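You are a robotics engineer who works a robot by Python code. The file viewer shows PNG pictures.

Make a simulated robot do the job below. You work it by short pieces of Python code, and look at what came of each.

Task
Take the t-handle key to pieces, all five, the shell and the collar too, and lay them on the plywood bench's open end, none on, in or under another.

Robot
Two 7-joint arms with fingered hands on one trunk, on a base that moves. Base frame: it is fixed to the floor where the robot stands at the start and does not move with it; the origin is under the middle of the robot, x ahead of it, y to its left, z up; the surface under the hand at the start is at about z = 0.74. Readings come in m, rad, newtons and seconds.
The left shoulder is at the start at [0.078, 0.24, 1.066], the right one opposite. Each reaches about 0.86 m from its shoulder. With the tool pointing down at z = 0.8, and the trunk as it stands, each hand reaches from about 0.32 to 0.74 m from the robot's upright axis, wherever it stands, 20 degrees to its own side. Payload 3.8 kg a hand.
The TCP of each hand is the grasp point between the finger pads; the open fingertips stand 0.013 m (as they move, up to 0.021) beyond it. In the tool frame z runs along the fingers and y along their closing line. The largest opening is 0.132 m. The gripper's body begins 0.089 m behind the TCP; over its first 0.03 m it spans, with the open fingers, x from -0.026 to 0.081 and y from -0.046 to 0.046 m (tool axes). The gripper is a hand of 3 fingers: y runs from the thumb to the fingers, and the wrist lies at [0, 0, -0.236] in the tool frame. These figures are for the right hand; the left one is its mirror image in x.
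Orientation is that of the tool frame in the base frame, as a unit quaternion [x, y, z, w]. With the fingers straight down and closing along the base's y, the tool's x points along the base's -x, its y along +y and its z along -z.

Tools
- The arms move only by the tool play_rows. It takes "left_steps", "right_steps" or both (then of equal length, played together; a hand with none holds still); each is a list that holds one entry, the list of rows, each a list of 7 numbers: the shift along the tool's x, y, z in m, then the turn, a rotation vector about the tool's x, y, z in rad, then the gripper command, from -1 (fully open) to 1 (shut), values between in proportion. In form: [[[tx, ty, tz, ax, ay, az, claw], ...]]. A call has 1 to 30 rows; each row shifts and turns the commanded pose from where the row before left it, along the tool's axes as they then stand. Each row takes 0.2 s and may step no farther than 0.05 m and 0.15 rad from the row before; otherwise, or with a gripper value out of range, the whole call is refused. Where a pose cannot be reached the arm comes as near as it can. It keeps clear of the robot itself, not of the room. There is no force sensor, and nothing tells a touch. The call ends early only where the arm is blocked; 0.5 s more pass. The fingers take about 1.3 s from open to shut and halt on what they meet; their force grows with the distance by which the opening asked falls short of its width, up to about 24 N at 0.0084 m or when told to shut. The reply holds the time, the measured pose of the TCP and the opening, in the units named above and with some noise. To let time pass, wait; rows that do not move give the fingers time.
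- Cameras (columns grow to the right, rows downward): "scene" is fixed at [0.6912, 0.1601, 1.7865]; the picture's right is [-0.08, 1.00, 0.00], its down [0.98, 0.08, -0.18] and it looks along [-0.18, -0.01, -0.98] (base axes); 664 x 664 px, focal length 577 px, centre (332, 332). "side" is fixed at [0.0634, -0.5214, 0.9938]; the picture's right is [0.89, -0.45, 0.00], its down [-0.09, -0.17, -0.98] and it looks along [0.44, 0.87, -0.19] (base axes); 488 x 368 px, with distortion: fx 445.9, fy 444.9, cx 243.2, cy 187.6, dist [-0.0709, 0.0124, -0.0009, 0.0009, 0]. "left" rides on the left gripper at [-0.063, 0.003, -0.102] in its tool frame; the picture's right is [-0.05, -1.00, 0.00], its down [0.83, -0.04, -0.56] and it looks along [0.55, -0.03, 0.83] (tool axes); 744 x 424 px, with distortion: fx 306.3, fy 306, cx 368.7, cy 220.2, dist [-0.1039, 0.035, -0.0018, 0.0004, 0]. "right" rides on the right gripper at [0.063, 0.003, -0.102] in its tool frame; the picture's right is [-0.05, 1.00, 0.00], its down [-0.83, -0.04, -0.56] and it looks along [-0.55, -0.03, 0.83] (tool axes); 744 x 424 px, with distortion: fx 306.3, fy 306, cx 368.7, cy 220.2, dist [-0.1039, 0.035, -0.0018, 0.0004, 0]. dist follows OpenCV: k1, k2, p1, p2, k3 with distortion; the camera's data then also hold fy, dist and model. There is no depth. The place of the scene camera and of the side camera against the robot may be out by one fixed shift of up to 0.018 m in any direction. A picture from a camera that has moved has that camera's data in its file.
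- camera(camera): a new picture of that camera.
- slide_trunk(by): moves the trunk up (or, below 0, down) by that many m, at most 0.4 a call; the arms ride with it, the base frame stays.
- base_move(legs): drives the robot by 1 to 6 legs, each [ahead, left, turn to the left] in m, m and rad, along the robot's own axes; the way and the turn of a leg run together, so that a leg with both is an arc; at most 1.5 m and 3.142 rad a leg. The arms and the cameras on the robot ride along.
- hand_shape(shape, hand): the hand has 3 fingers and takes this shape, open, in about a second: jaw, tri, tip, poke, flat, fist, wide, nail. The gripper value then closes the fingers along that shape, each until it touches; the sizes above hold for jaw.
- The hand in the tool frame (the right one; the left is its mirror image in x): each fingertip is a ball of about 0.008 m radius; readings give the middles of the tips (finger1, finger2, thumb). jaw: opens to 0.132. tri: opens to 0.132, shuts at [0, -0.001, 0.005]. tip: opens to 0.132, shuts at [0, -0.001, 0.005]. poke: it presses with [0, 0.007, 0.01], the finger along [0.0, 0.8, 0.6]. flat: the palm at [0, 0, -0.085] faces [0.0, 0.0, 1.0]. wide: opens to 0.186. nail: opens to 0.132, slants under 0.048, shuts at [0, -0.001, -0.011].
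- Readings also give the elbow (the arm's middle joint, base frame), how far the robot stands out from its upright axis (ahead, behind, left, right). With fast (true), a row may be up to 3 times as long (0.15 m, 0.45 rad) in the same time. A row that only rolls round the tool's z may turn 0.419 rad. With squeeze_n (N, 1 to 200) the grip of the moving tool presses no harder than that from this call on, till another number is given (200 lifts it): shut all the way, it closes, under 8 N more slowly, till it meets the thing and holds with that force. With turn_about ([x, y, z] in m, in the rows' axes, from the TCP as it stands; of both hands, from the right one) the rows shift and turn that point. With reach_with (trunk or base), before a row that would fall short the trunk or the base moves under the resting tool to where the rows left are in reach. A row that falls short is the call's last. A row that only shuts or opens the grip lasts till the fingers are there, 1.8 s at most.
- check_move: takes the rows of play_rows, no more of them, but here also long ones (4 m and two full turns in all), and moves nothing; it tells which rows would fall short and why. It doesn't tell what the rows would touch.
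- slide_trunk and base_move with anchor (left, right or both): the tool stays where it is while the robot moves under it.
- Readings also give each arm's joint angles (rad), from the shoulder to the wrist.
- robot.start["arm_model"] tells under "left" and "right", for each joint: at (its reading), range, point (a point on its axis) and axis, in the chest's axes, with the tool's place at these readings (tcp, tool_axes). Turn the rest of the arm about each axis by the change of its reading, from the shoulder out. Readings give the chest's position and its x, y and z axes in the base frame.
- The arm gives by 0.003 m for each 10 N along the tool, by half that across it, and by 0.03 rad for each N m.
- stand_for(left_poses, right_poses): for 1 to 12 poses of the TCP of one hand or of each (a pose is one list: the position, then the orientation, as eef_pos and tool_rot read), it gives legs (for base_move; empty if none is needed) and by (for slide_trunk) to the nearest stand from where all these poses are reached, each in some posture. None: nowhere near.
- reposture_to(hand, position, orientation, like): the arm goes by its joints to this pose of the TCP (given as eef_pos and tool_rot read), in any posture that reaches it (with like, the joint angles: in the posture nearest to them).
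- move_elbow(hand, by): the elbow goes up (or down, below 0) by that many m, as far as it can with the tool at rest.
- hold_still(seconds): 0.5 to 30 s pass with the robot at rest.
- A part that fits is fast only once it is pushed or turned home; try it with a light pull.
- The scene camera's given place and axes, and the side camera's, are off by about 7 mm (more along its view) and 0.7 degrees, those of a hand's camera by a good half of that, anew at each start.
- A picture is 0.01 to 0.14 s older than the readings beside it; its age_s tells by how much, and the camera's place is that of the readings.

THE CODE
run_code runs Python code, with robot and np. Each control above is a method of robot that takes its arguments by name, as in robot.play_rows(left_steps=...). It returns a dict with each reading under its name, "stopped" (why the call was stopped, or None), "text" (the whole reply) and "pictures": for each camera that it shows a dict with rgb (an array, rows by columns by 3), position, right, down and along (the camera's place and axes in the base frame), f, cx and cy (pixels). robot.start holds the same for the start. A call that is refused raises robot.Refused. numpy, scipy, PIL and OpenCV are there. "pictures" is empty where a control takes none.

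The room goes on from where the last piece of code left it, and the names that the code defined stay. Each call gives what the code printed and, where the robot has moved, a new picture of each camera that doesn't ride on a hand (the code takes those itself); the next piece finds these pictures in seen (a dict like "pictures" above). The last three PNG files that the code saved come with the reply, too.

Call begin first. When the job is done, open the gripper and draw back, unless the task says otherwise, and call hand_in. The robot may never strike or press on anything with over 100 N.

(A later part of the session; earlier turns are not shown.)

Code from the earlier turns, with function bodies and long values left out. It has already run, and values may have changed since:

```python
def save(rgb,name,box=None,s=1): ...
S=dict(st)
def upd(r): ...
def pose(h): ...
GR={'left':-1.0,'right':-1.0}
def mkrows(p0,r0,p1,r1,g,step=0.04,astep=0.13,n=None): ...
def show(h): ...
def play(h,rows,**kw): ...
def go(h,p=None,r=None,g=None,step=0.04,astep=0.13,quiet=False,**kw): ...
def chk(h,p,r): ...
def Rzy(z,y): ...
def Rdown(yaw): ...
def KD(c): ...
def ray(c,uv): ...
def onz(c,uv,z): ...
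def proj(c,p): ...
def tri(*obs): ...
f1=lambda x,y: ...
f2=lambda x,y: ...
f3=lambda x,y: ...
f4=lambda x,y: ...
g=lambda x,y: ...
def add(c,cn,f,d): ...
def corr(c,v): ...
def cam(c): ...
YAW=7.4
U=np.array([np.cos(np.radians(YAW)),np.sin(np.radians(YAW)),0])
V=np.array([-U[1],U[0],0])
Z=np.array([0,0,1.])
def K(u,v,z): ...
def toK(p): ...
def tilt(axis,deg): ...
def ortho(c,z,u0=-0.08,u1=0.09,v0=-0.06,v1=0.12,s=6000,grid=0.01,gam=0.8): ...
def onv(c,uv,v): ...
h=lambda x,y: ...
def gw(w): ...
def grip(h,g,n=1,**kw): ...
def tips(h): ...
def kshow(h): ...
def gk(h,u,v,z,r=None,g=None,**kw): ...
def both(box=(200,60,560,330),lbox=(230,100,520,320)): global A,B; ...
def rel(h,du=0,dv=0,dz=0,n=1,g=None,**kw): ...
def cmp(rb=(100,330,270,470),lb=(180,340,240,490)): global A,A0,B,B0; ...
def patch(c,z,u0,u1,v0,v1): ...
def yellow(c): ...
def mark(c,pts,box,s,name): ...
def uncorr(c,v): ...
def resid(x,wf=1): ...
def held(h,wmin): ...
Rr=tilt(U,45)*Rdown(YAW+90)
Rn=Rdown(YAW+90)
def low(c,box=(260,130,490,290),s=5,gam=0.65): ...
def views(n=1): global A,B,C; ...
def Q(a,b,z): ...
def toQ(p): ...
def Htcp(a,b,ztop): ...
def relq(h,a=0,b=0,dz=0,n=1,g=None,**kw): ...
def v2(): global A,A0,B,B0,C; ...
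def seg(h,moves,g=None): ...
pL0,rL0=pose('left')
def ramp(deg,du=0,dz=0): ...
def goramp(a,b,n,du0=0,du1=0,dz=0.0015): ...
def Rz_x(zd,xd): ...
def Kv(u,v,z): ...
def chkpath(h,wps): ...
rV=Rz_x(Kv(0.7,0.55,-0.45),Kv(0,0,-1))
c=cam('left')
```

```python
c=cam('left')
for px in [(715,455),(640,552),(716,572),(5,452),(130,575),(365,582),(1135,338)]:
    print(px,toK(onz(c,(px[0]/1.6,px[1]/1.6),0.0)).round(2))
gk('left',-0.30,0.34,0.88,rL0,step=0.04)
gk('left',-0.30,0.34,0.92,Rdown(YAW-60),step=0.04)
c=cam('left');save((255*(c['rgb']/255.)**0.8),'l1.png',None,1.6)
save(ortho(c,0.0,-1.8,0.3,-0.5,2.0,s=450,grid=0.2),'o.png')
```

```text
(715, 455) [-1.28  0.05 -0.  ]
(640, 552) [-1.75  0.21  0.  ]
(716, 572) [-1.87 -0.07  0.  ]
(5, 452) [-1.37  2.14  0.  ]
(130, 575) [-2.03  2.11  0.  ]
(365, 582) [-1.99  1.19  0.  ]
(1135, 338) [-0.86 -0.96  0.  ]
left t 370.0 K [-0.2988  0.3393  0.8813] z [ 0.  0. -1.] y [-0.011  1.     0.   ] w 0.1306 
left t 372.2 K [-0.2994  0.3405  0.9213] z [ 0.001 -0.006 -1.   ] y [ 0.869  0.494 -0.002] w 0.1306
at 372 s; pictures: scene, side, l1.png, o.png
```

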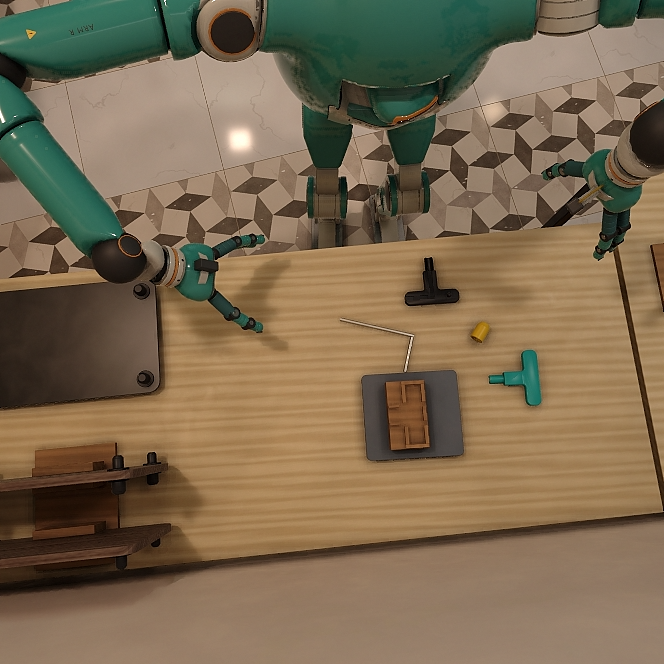

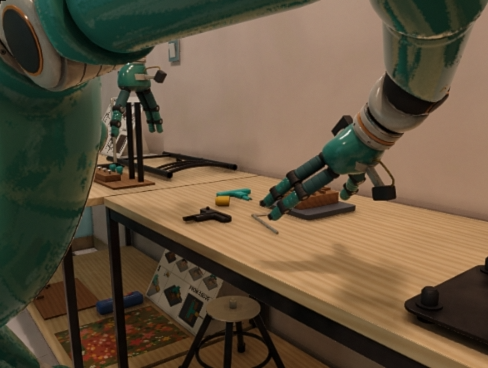

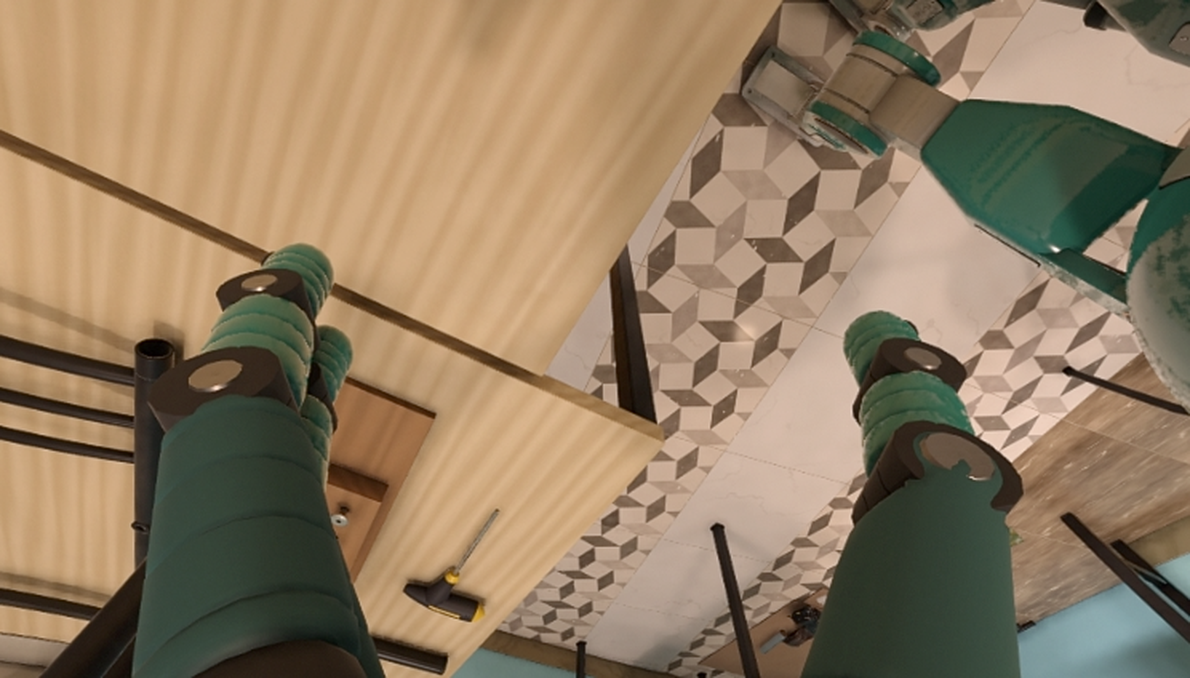

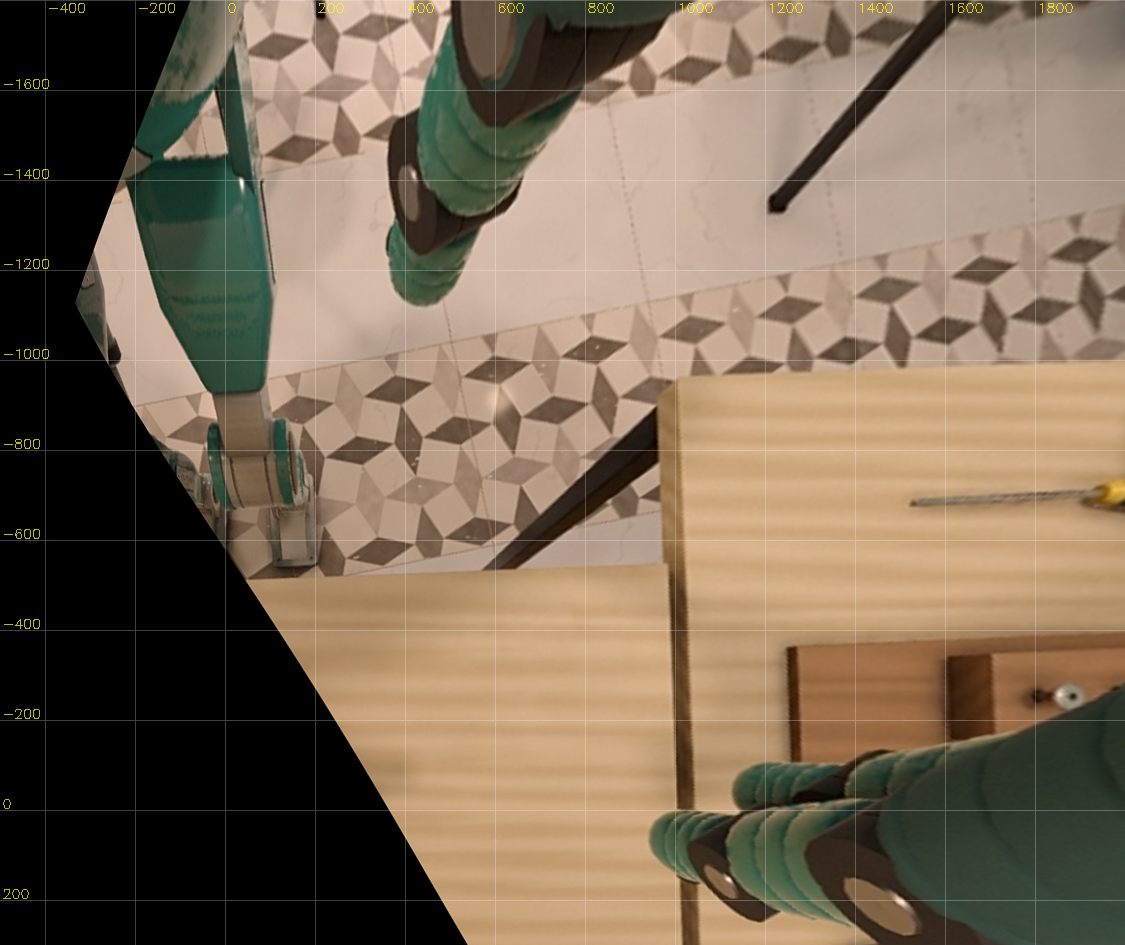

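```python
gk('right',-0.27,-0.15,0.96,Rr,step=0.04)
gk('left',-0.30,0.30,0.90,rL0,step=0.04)
HOME=list(S['robot x, y, heading']); print(HOME,S['stands out'])
upd(robot.base_move(legs=[[-0.21,0,0]])); print(S['stopped'],S['robot x, y, heading'])
if not S['stopped']:
    upd(robot.base_move(legs=[[0,0.52,0]])); print(S['stopped'],S['robot x, y, heading'])
kshow('left');kshow('right'); print(toK(np.array([*S['robot x, y, heading'][:2],0])),S['stands out'])
c=cam('left');save((255*(c['rgb']/255.)**0.8),'l1.png',None,1.6)
```

```text
right t 373.5 K [-0.2714 -0.1515  0.9608] z [-0.     0.708 -0.706] y [-1.    -0.001 -0.   ] w 0.131 
left t 375.8 K [-0.3017  0.2998  0.8987] z [ 0.002  0.002 -1.   ] y [-0.011  1.     0.002] w 0.1306 
[0.0147, 0.19, 0.139] [0.457, 0.28, 0.575, 0.611]
None [-0.1938, 0.1616, 0.135]
None [-0.2661, 0.6826, 0.132]
left t 382.5 K [-0.5123  0.8187  0.899 ] z [ 0.002  0.002 -1.   ] y [-0.007  1.     0.002] w 0.1306 
right t 382.5 K [-0.4837  0.3684  0.9602] z [-0.003  0.708 -0.706] y [-1.    -0.002  0.002] w 0.131 
[-0.8582  0.5783  0.    ] [0.457, 0.28, 0.575, 0.612]
at 382 s; pictures: scene, side, l1.png
```

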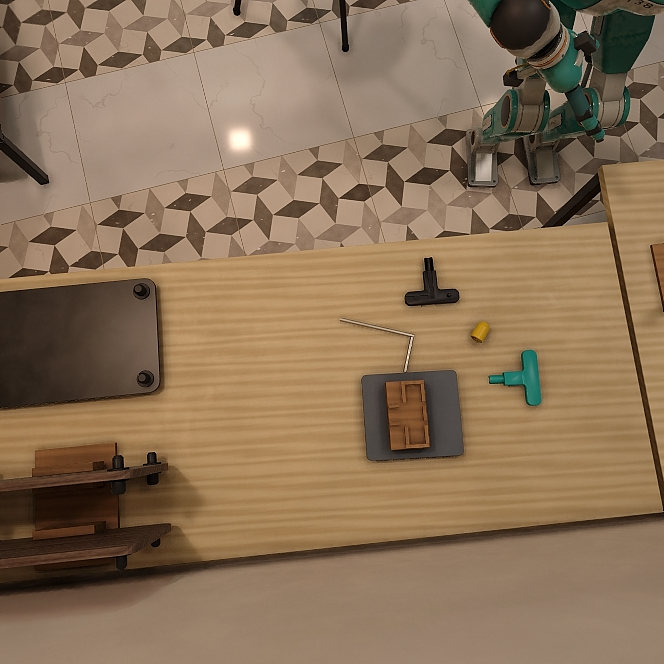

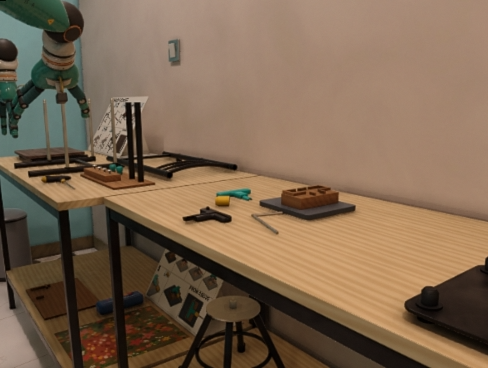

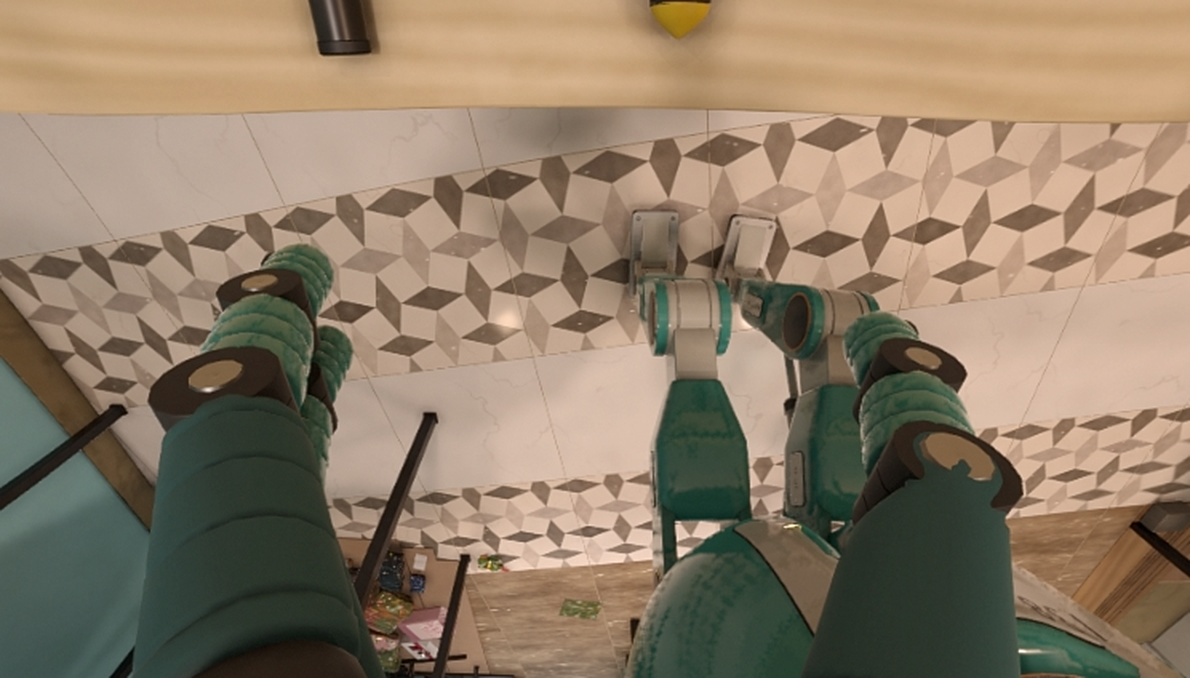

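```python
rV=Rz_x(Kv(1,-0.1,-0.12),Kv(0,0,-1))
rM=tilt(V,-35)*rL0
print((np.array([U,V,Z])@rM.as_matrix())[:,2])
chkpath('left',[(K(-0.58,0.90,0.78),rL0),(K(-0.58,0.90,0.62),rM),(K(-0.52,0.86,0.55),rV)])
chkpath('left',[(K(-0.58,0.86,0.78),rL0),(K(-0.58,0.86,0.60),rL0),(K(-0.52,0.86,0.55),rV)])
```

```text
[ 0.5735 -0.002  -0.8192]
8
left hand would fall short: row 1, 2, 3, 4, 5, 6, 7, 8 (row 1: joint 1, 3, 4 at its end (1 is at the shoulder); short by 0.039 m and 0.0 rad; another posture of the arm reaches the last pose; with reach_with the robot looks for a place from which the rows are in reach)
left fingertips at the last pose, as now bent (base frame): [[0.037, 1.08, 0.562], [0.033, 1.08, 0.538], [0.038, 0.931, 0.55]]
9
left hand would fall short: row 1, 2, 3, 4, 5, 6, 7, 8, 9 (row 1: joint 1, 3, 4 at its end (1 is at the shoulder); short by 0.037 m and 0.0 rad; another posture of the arm reaches the last pose; with reach_with the robot looks for a place from which the rows are in reach)
left fingertips at the last pose, as now bent (base frame): [[0.037, 1.08, 0.562], [0.033, 1.08, 0.538], [0.038, 0.931, 0.55]]
at 382 s; pictures: scene, side
```

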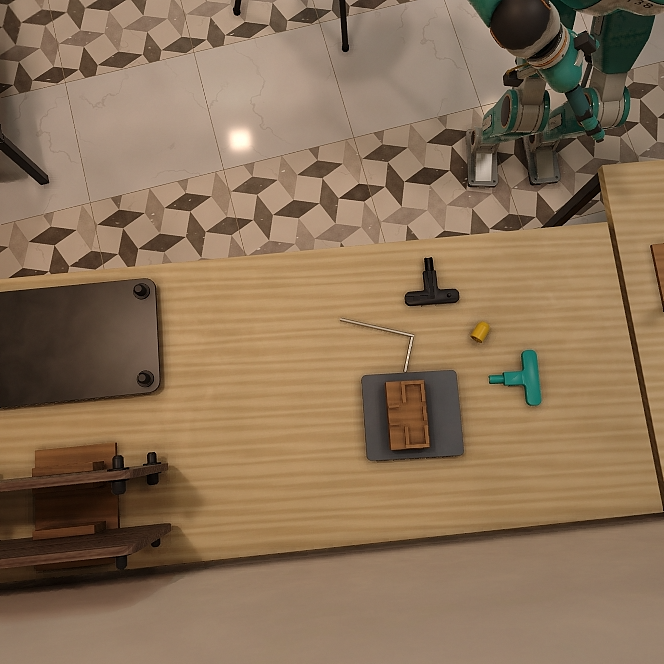

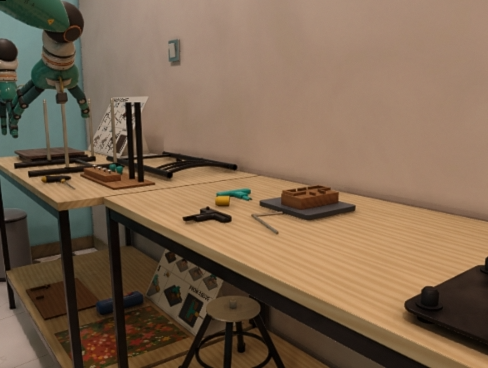

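```python
print(S['left_joint angles'],toK(np.array(S['left_elbow'])),toK(np.array(S['right_elbow'])))
print([j['range'] for j in robot.start['arm_model']['left']['joints']] if 'joints' in robot.start['arm_model']['left'] else robot.start['arm_model']['left'])
chkpath('left',[(K(-0.46,0.82,0.85),rL0),(K(-0.44,0.82,0.70),rM),(K(-0.38,0.82,0.58),rV)])
chkpath('left',[(K(-0.46,0.82,0.85),rL0),(K(-0.46,0.82,0.62),rL0),(K(-0.42,0.82,0.55),rV)])
```

```text
[2.541, 1.646, -1.939, 2.468, -1.307, 1.318, -0.344] [-0.6386  1.0787  1.2048] [-0.7301  0.0451  1.1927]
{'at': [0.99658, 2.31308, -0.38694, 2.1307, -0.90617, 1.41511, -1.10951], 'range': [[-1.15192, 2.96706], [-0.40143, 2.56563], [-2.56563, 2.56563], [0.03491, 2.51327], [-2.86234, 2.86234], [-2.00713, 2.00713], [-3.00197, 3.00197]], 'point': [[0.02, 0.1739, 0.0], [0.0371, 0.2402, 0.0089], [0.0024, 0.317, 0.0562], [-0.0554, 0.4958, 0.1848], [0.0299, 0.4735, 0.2314], [0.2039, 0.3845, 0.2841], [0.2286, 0.3845, 0.2349]], 'axis': [[0.0, -0.9553, -0.2955], [0.5431, -0.2481, 0.8021], [0.3594, -0.7947, -0.4892], [0.4977, 0.6067, -0.6199], [-0.8597, 0.4397, -0.26], [0.3974, 0.8955, 0.2004], [-0.4504, 0.0, 0.8929]], 'slides': [False, False, False, False, False, False, False], 'tcp': [0.3103, 0.3845, 0.073], 'tool_axes': [[-0.8929, 0.0, -0.4504], [0.0, 1.0, 0.0], [0.4504, 0.0, -0.8929]]}
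7
left hand would fall short: row 4, 5, 6, 7 (row 4: joint 4, 5 at its end (1 is at the shoulder); short by 0.005 m and 0.017 rad; another posture of the arm reaches the last pose; with reach_with the robot looks for a place from which the rows are in reach)
left fingertips at the last pose, as now bent (base frame): [[0.181, 1.059, 0.592], [0.177, 1.059, 0.568], [0.182, 0.91, 0.58]]
9
left hand would fall short: row 6, 7, 8, 9 (row 6: joint 5 at its end (1 is at the shoulder); short by 0.007 m and 0.122 rad; another posture of the arm reaches the last pose; with reach_with the robot looks for a place from which the rows are in reach)
left fingertips at the last pose, as now bent (base frame): [[0.141, 1.054, 0.561], [0.137, 1.054, 0.538], [0.142, 0.905, 0.55]]
at 382 s; pictures: scene, side
```

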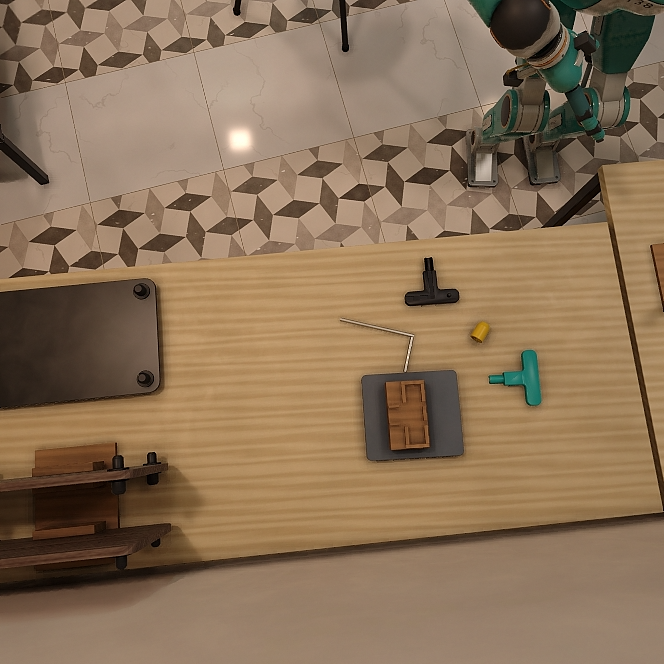

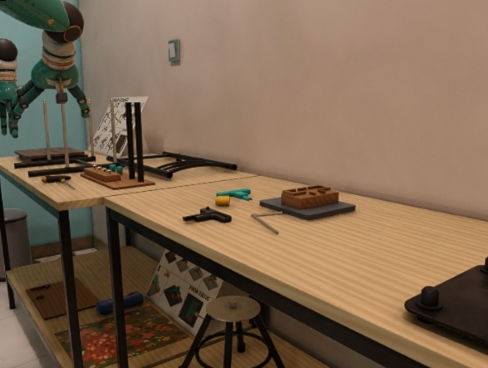

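```python
def chkp(h,wps):
    p0,r0=pose(h); rows=[]
    for p,r in wps:
        rows+=mkrows(p0,r0,np.array(p,float),r,GR[h],0.1,0.3); p0,r0=np.array(p,float),r
    t=robot.check_move(**{h+'_steps':[rows[:30]]})['text']; print(len(rows),t.split('\n')[0][:150])
base_=[(K(-0.46,0.82,0.85),rL0),(K(-0.46,0.82,0.64),rL0)]
for sg in (1,-1):
    rA=Rdown(YAW+sg*90); rB=Rdown(YAW+sg*175); rB2=tilt(V,-30)*rB
    chkp('left',base_+[(K(-0.46,0.82,0.60),rA),(K(-0.46,0.82,0.56),rB),(K(-0.38,0.82,0.52),rB2)])
    print(sg,(np.array([U,V,Z])@rB2.apply([0.55,-0.03,0.83])).round(2))
```

```text
17 left hand would fall short: row 17 (row 17: joint 5, 7 at its end (1 is at the shoulder); short by 0.005 m and 0.035 rad; another posture of the arm r
1 [ 0.89 -0.02 -0.44]
17 left hand would fall short: row 17 (row 17: joint 5, 7 at its end (1 is at the shoulder); short by 0.008 m and 0.052 rad; another posture of the arm r
-1 [ 0.89  0.08 -0.45]
at 382 s; pictures: scene, side
```

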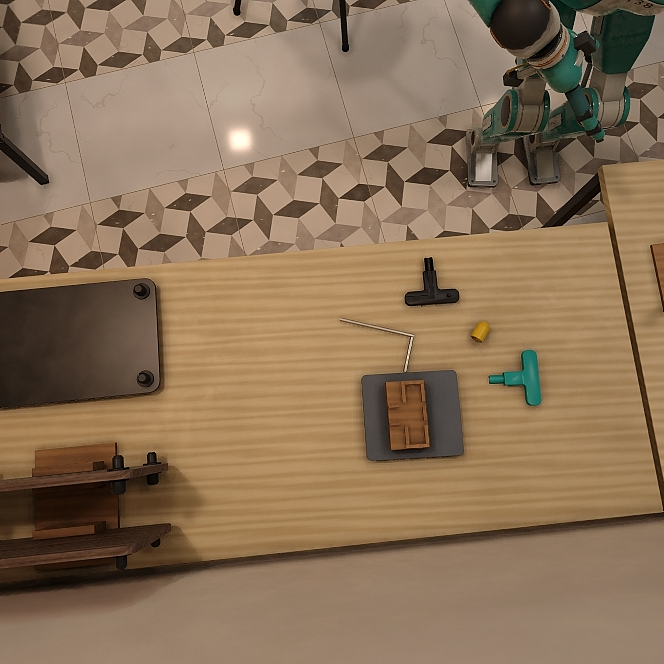

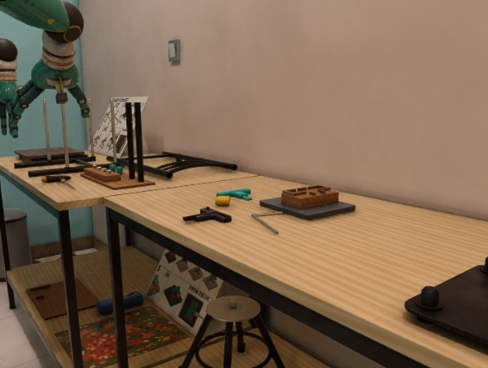

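```python
upd(robot.base_move(legs=[[-0.15,0,0]])); print(S['stopped'],S['robot x, y, heading']); kshow('left')
gk('left',-0.61,0.82,0.85,rL0)
gk('left',-0.61,0.82,0.64,rL0)
gk('left',-0.61,0.82,0.60,Rdown(YAW+85))
rB=Rdown(YAW+168)
gk('left',-0.61,0.82,0.56,rB)
gk('left',-0.55,0.82,0.53,tilt(V,-22)*rB,step=0.02,astep=0.08)
c=cam('left');save(low(c,(0,0,744,424),2,0.6),'l1.png')
print(S['left_joint angles'],toK(np.array(S['left_elbow'])))
```

```text
None [-0.4086, 0.6613, 0.136]
left t 384.2 K [-0.66    0.8188  0.8993] z [ 0.002  0.002 -1.   ] y [-0.007  1.     0.002] w 0.1306 
left t 385.1 K [-0.6097  0.8204  0.849 ] z [ 0.     0.002 -1.   ] y [-0.007  1.     0.002] w 0.1306 
left t 386.9 K [-0.6122  0.8189  0.6398] z [-0.    -0.006 -1.   ] y [-0.009  1.    -0.006] w 0.1306 
left t 389.8 K [-0.6098  0.8196  0.6014] z [ 0.  0. -1.] y [-0.996  0.084  0.   ] w 0.1306 
left t 392.5 K [-0.609   0.8201  0.5596] z [-0.004 -0.001 -1.   ] y [-0.208 -0.978  0.002] w 0.1306 
left t 394.0 K [-0.5492  0.8187  0.531 ] z [ 0.378 -0.002 -0.926] y [-0.196 -0.978 -0.078] w 0.1306 
[1.11, 1.07, -1.419, 1.841, -2.705, 0.941, 2.84] [-0.7404  1.0426  0.9208]
at 394 s; pictures: scene, side, l1.png
```

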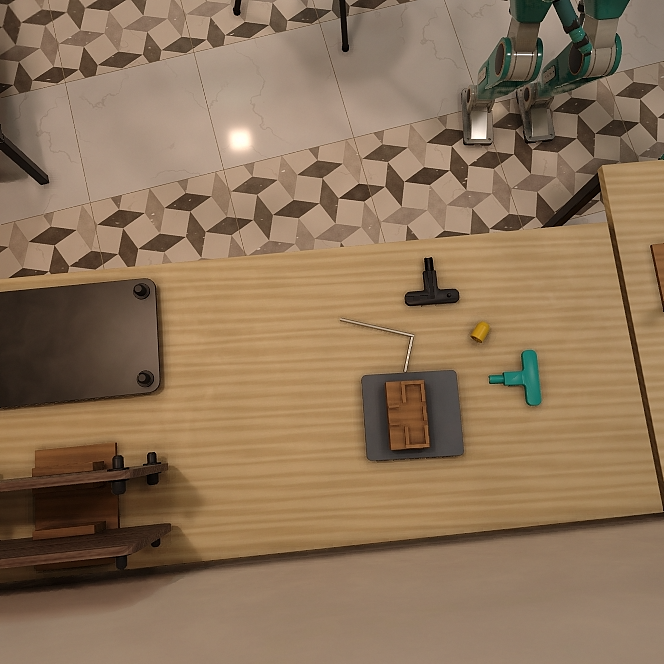

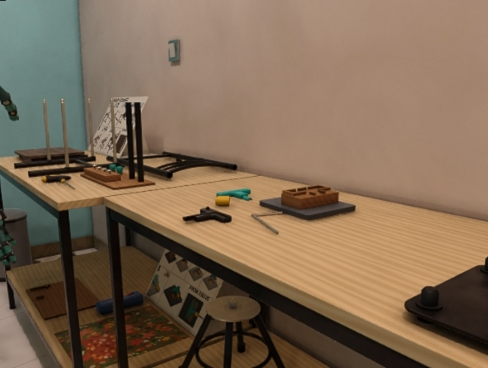

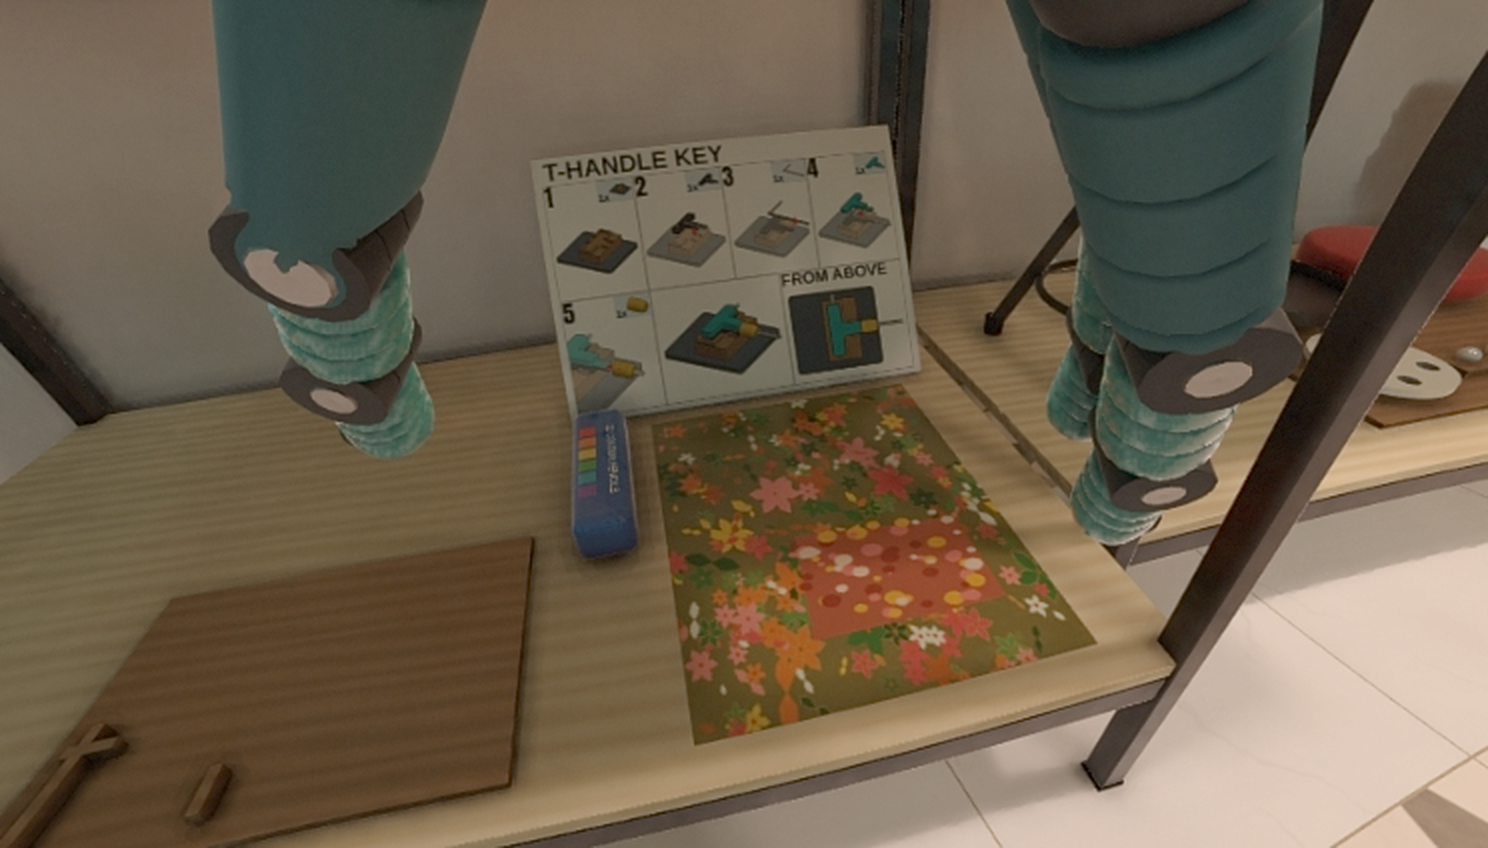

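```python
fr=[cam('left')['rgb'].astype(float) for i in range(6)]
av=np.mean(fr,0)
im=np.rot90(av,2)[55:215,255:470]
im=np.clip((im-im.min())/(np.percentile(im,99.5)-im.min()),0,1)**0.8*255
save(im,'a.png',None,7)
```

```text
at 394 s; pictures: a.png
```

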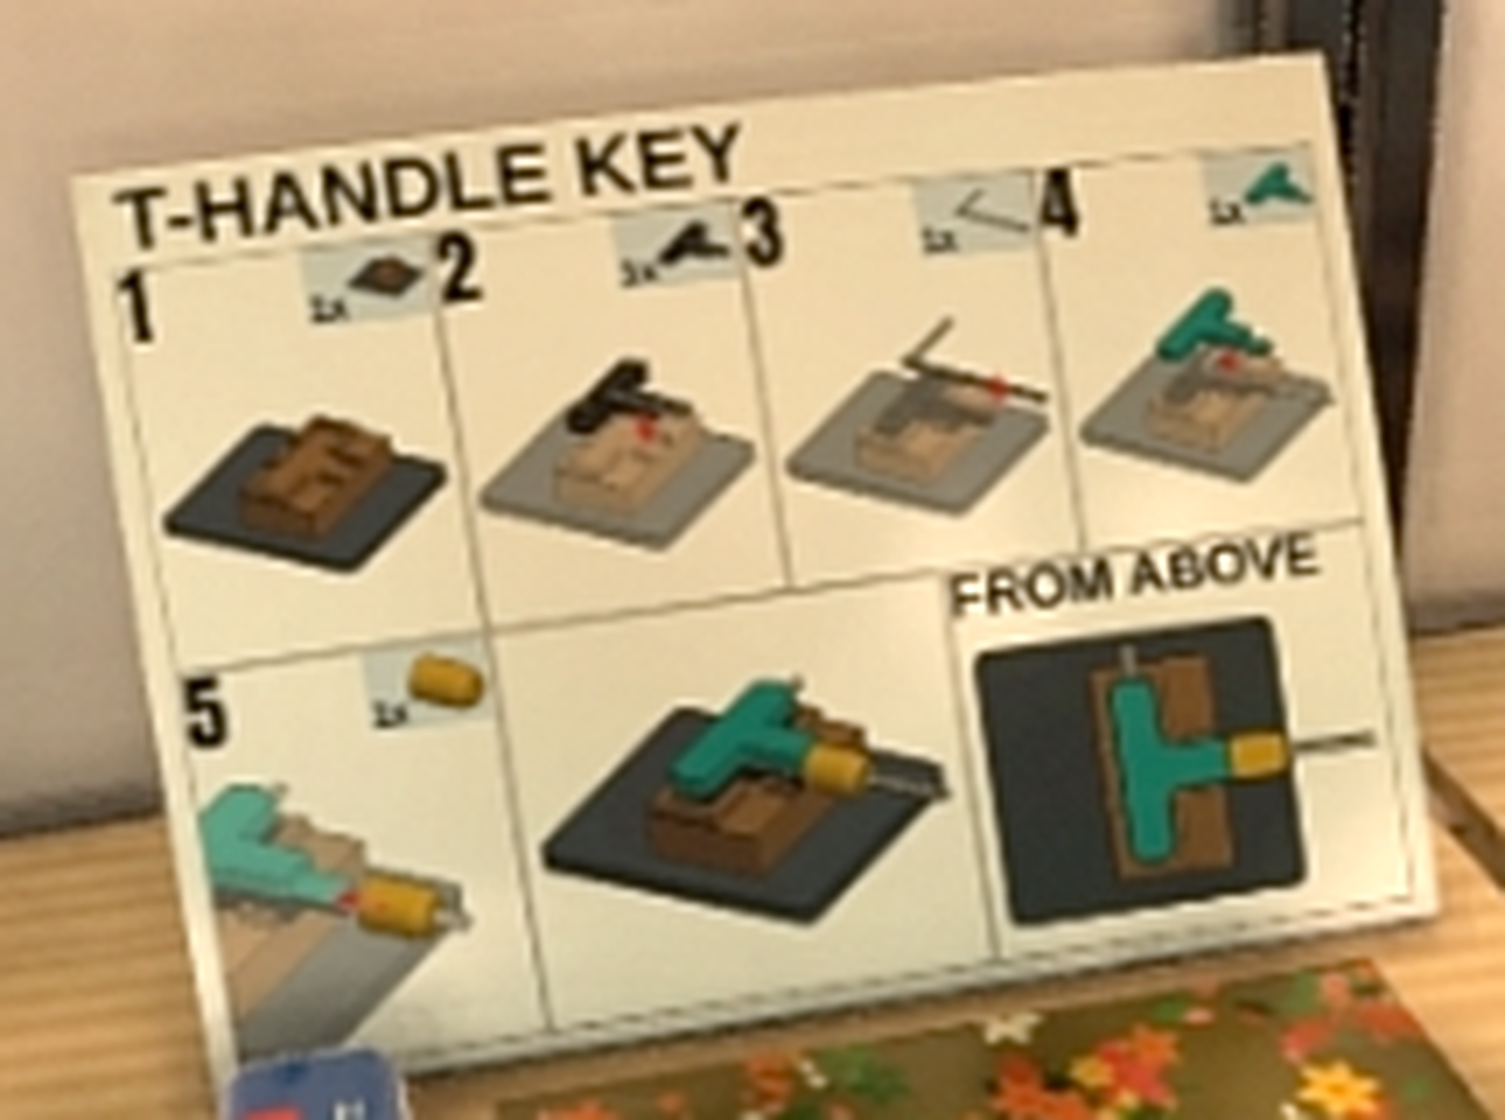

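```python
gk('left',-0.61,0.82,0.56,rB,step=0.03)
gk('left',-0.61,0.82,0.60,Rdown(YAW+85))
gk('left',-0.61,0.82,0.64,rL0)
gk('left',-0.62,0.82,0.80,rL0)
gk('left',-0.63,0.80,0.90,rL0)
print(S['left_joint angles'],S['stands out'])
p,_=pose('left')
if p[2]>0.88:
    upd(robot.base_move(legs=[[0.14,0,0]])); print(S['stopped'],S['robot x, y, heading'])
    if not S['stopped']:
        upd(robot.base_move(legs=[[0,-0.58,0]])); print(S['stopped'],S['robot x, y, heading'])
kshow('left');kshow('right'); print(toK(np.array([*S['robot x, y, heading'][:2],0])),S['stands out'])
```

```text
left t 395.0 K [-0.6109  0.8205  0.5597] z [-0.002  0.002 -1.   ] y [-0.212 -0.977 -0.002] w 0.1306 
left t 397.8 K [-0.6097  0.8194  0.6012] z [ 0.004  0.001 -1.   ] y [-0.996  0.087 -0.004] w 0.1306 
left t 400.5 K [-0.6092  0.8206  0.639 ] z [-0.    -0.002 -1.   ] y [-0.007  1.    -0.002] w 0.1306 
left t 401.9 K [-0.6202  0.8199  0.8009] z [-0.004 -0.004 -1.   ] y [-0.009  1.    -0.004] w 0.1306 
left t 402.9 K [-0.6302  0.7991  0.9002] z [-0.    -0.004 -1.   ] y [-0.009  1.    -0.004] w 0.1306 
[2.079, 1.543, -1.431, 2.36, -1.333, 1.435, -0.309] [0.462, 0.28, 0.566, 0.613]
None [-0.2709, 0.6821, 0.131]
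None [-0.1909, 0.1066, 0.137]
left t 409.9 K [-0.4881  0.2254  0.8994] z [-0.002 -0.002 -1.   ] y [-0.015  1.    -0.002] w 0.1306 
right t 409.9 K [-0.4838 -0.2072  0.9614] z [-0.009  0.711 -0.704] y [-1.    -0.012  0.001] w 0.131 
[-0.8578 -0.0025  0.    ] [0.462, 0.28, 0.565, 0.614]
at 410 s; pictures: scene, side
```

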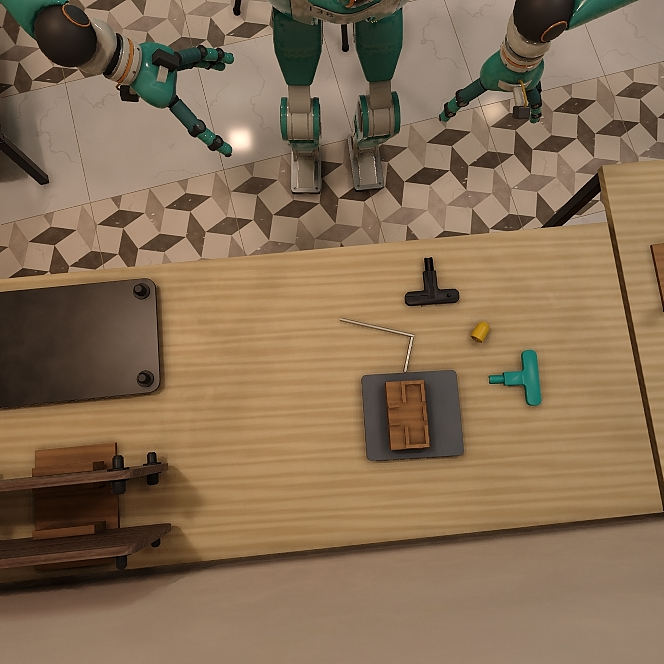

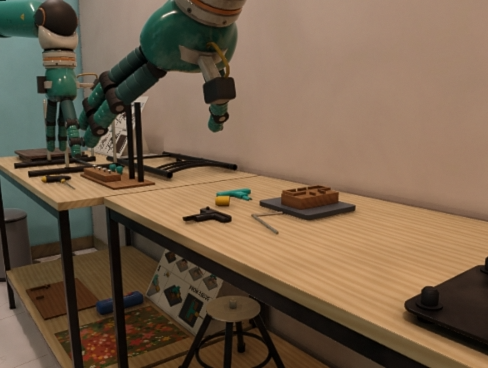

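```python
upd(robot.base_move(legs=[[0.21,0,0]])); print(S['stopped'],S['robot x, y, heading'])
gk('left',-0.15,0.15,1.0,Rn)
rO=tilt(U,-25)*Rn
print((np.array([U,V,Z])@rO.apply([0.55,-0.03,0.83])).round(2))
gk('left',-0.10,0.12,1.05,rO)
c=cam('left');save(low(c,(0,0,744,424),2,0.8),'l1.png')
```

```text
None [0.0201, 0.1383, 0.145]
left t 415.4 K [-0.1491  0.1496  1.0005] z [-0.003  0.003 -1.   ] y [-1.    -0.002  0.003] w 0.1306 
[ 0.03 -0.85 -0.52]
left t 417.3 K [-0.1005  0.1196  1.0494] z [ 0.003 -0.426 -0.905] y [-1.    -0.002 -0.003] w 0.1306
at 417 s; pictures: scene, side, l1.png
```

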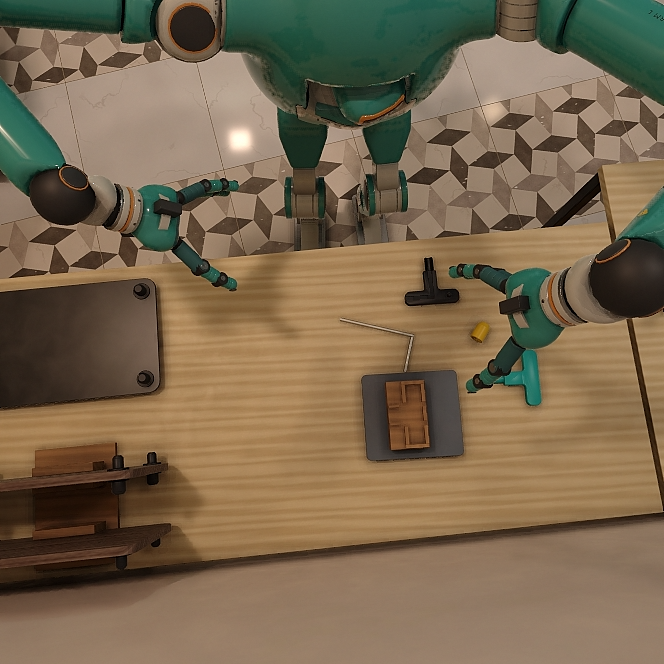

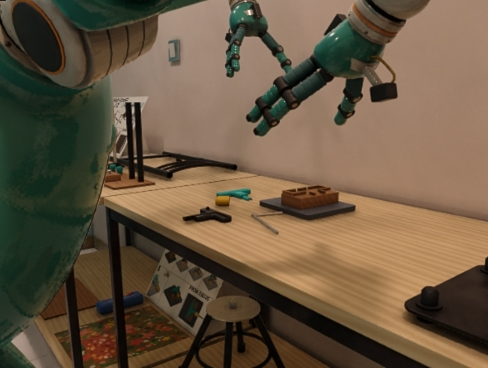

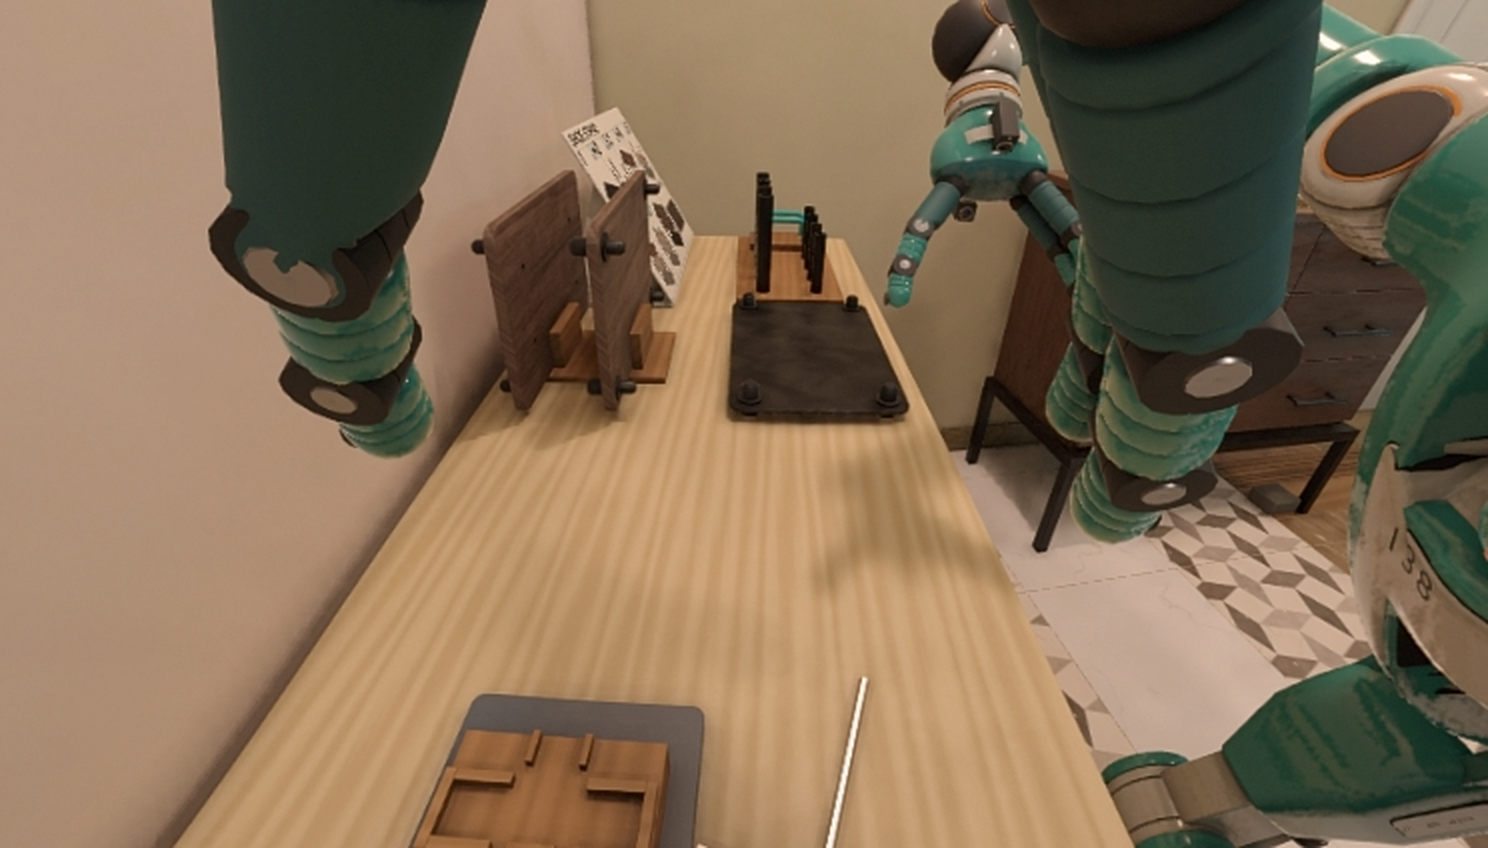

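```python
rK=Rdown(YAW-17)
gk('left',-0.13,0.10,0.92,Rdown(YAW+40))
gk('left',-0.128,0.083,0.80,rK)
grip('left',gw(0.06))
c=cam('left');save(ortho(c,0.749,-0.22,-0.05,-0.06,0.13,s=6000),'o.png')
```

```text
left t 420.0 K [-0.1296  0.1005  0.9212] z [-0.004  0.005 -1.   ] y [-0.641  0.767  0.006] w 0.1306 
left t 422.1 K [-0.1271  0.0833  0.7998] z [ 0.003 -0.003 -1.   ] y [ 0.297  0.955 -0.002] w 0.1306 
left w 0.0598 tips [[-0.0118, 0.0364, 0.0052], [0.0116, 0.0369, 0.0049], [0.0001, -0.0396, 0.0036]]
at 424 s; pictures: scene, side, o.png
```

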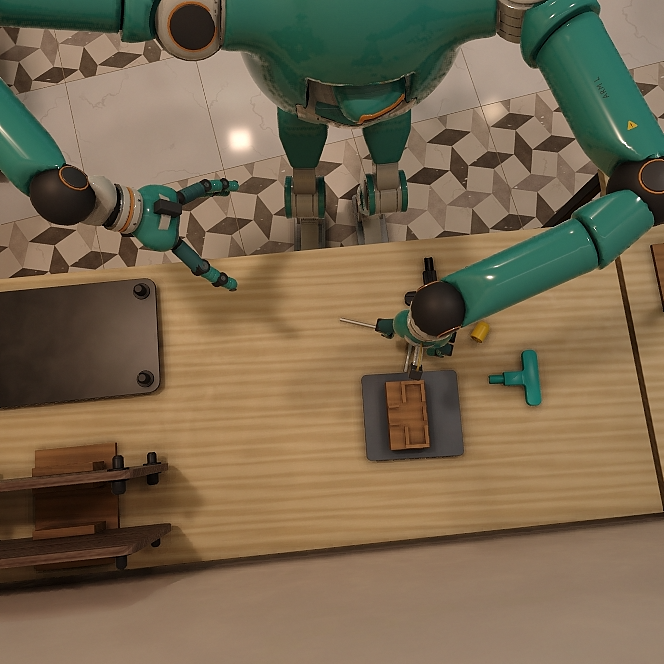

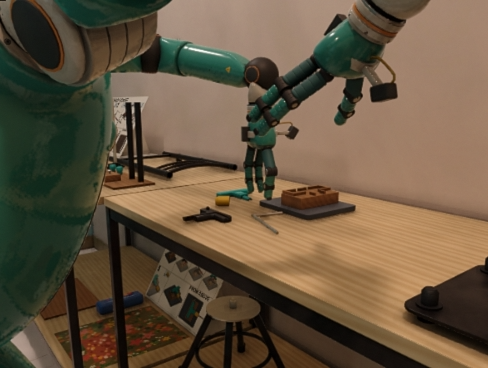

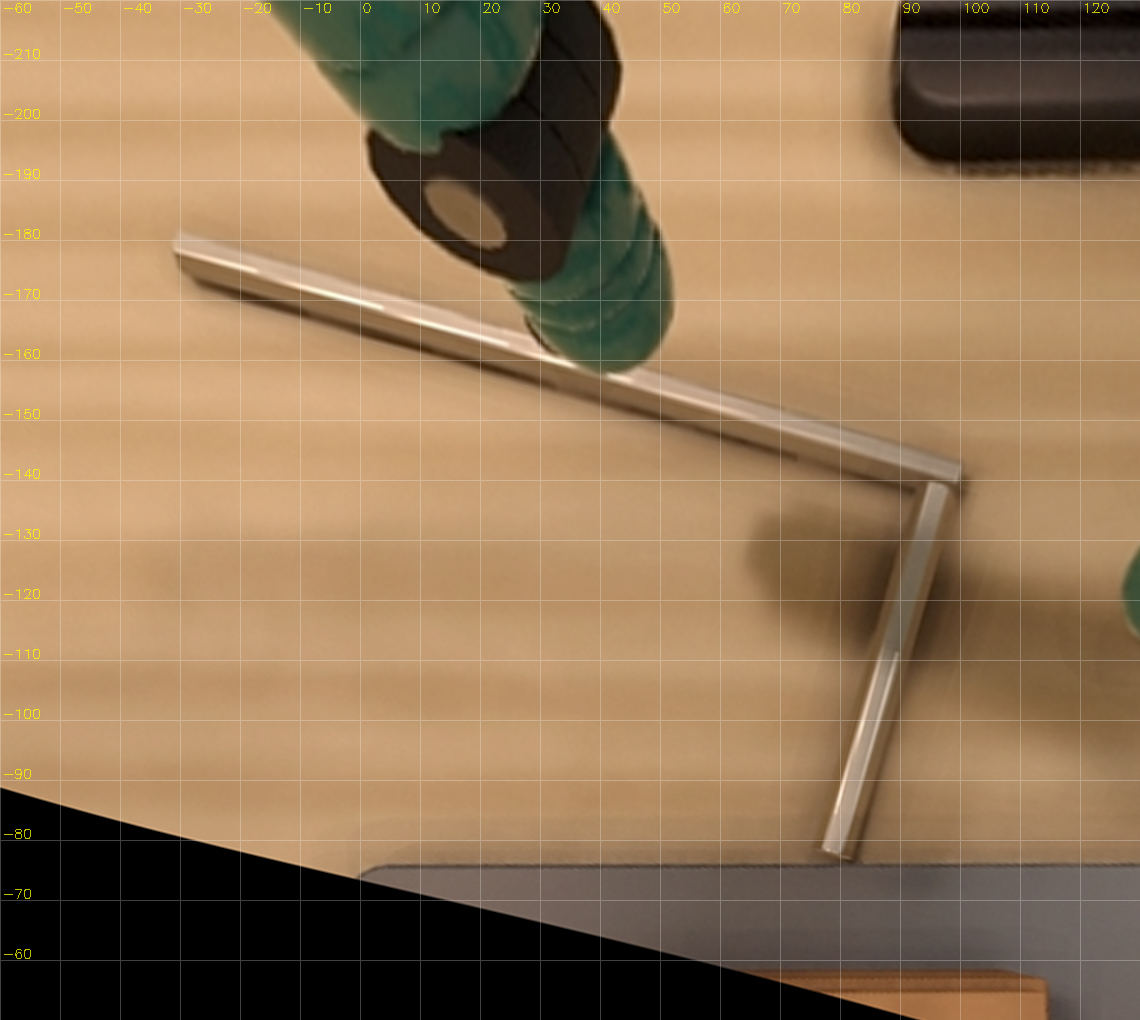

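```python
rK=Rdown(YAW-15.6)
grip('left',gw(0.018))
gk('left',-0.1244,0.0878,0.768,rK,step=0.015)
gk('left',-0.1244,0.0878,0.7545,rK,step=0.005)
grip('left',gw(0.009),squeeze_n=5)
c=cam('left');save(c['rgb'],'l0.png',None,1.5)
rel('left',du=-0.269*0.04,dv=-0.963*0.04,n=8)
c=cam('left');save(c['rgb'],'l1.png',None,1.5)
```

```text
left w 0.0168 tips [[-0.0121, 0.0166, 0.0044], [0.0121, 0.0169, 0.0054], [0.0007, -0.0165, 0.0039]]
left t 426.9 K [-0.1252  0.0883  0.7674] z [ 0.003 -0.005 -1.   ] y [ 0.268  0.963 -0.004] w 0.0164 
left t 427.9 K [-0.1255  0.0871  0.7559] z [-0.004  0.001 -1.   ] y [ 0.27   0.963 -0.   ] w 0.0164 
left w 0.0074 tips [[-0.0121, 0.0123, 0.0047], [0.0117, 0.0122, 0.005], [0.0006, -0.0129, 0.0038]]
left t 431.4 K [-0.1336  0.0481  0.7546] z [-0.002  0.002 -1.   ] y [0.27  0.963 0.002] w 0.0081
at 431 s; pictures: scene, side, l0.png, l1.png
```

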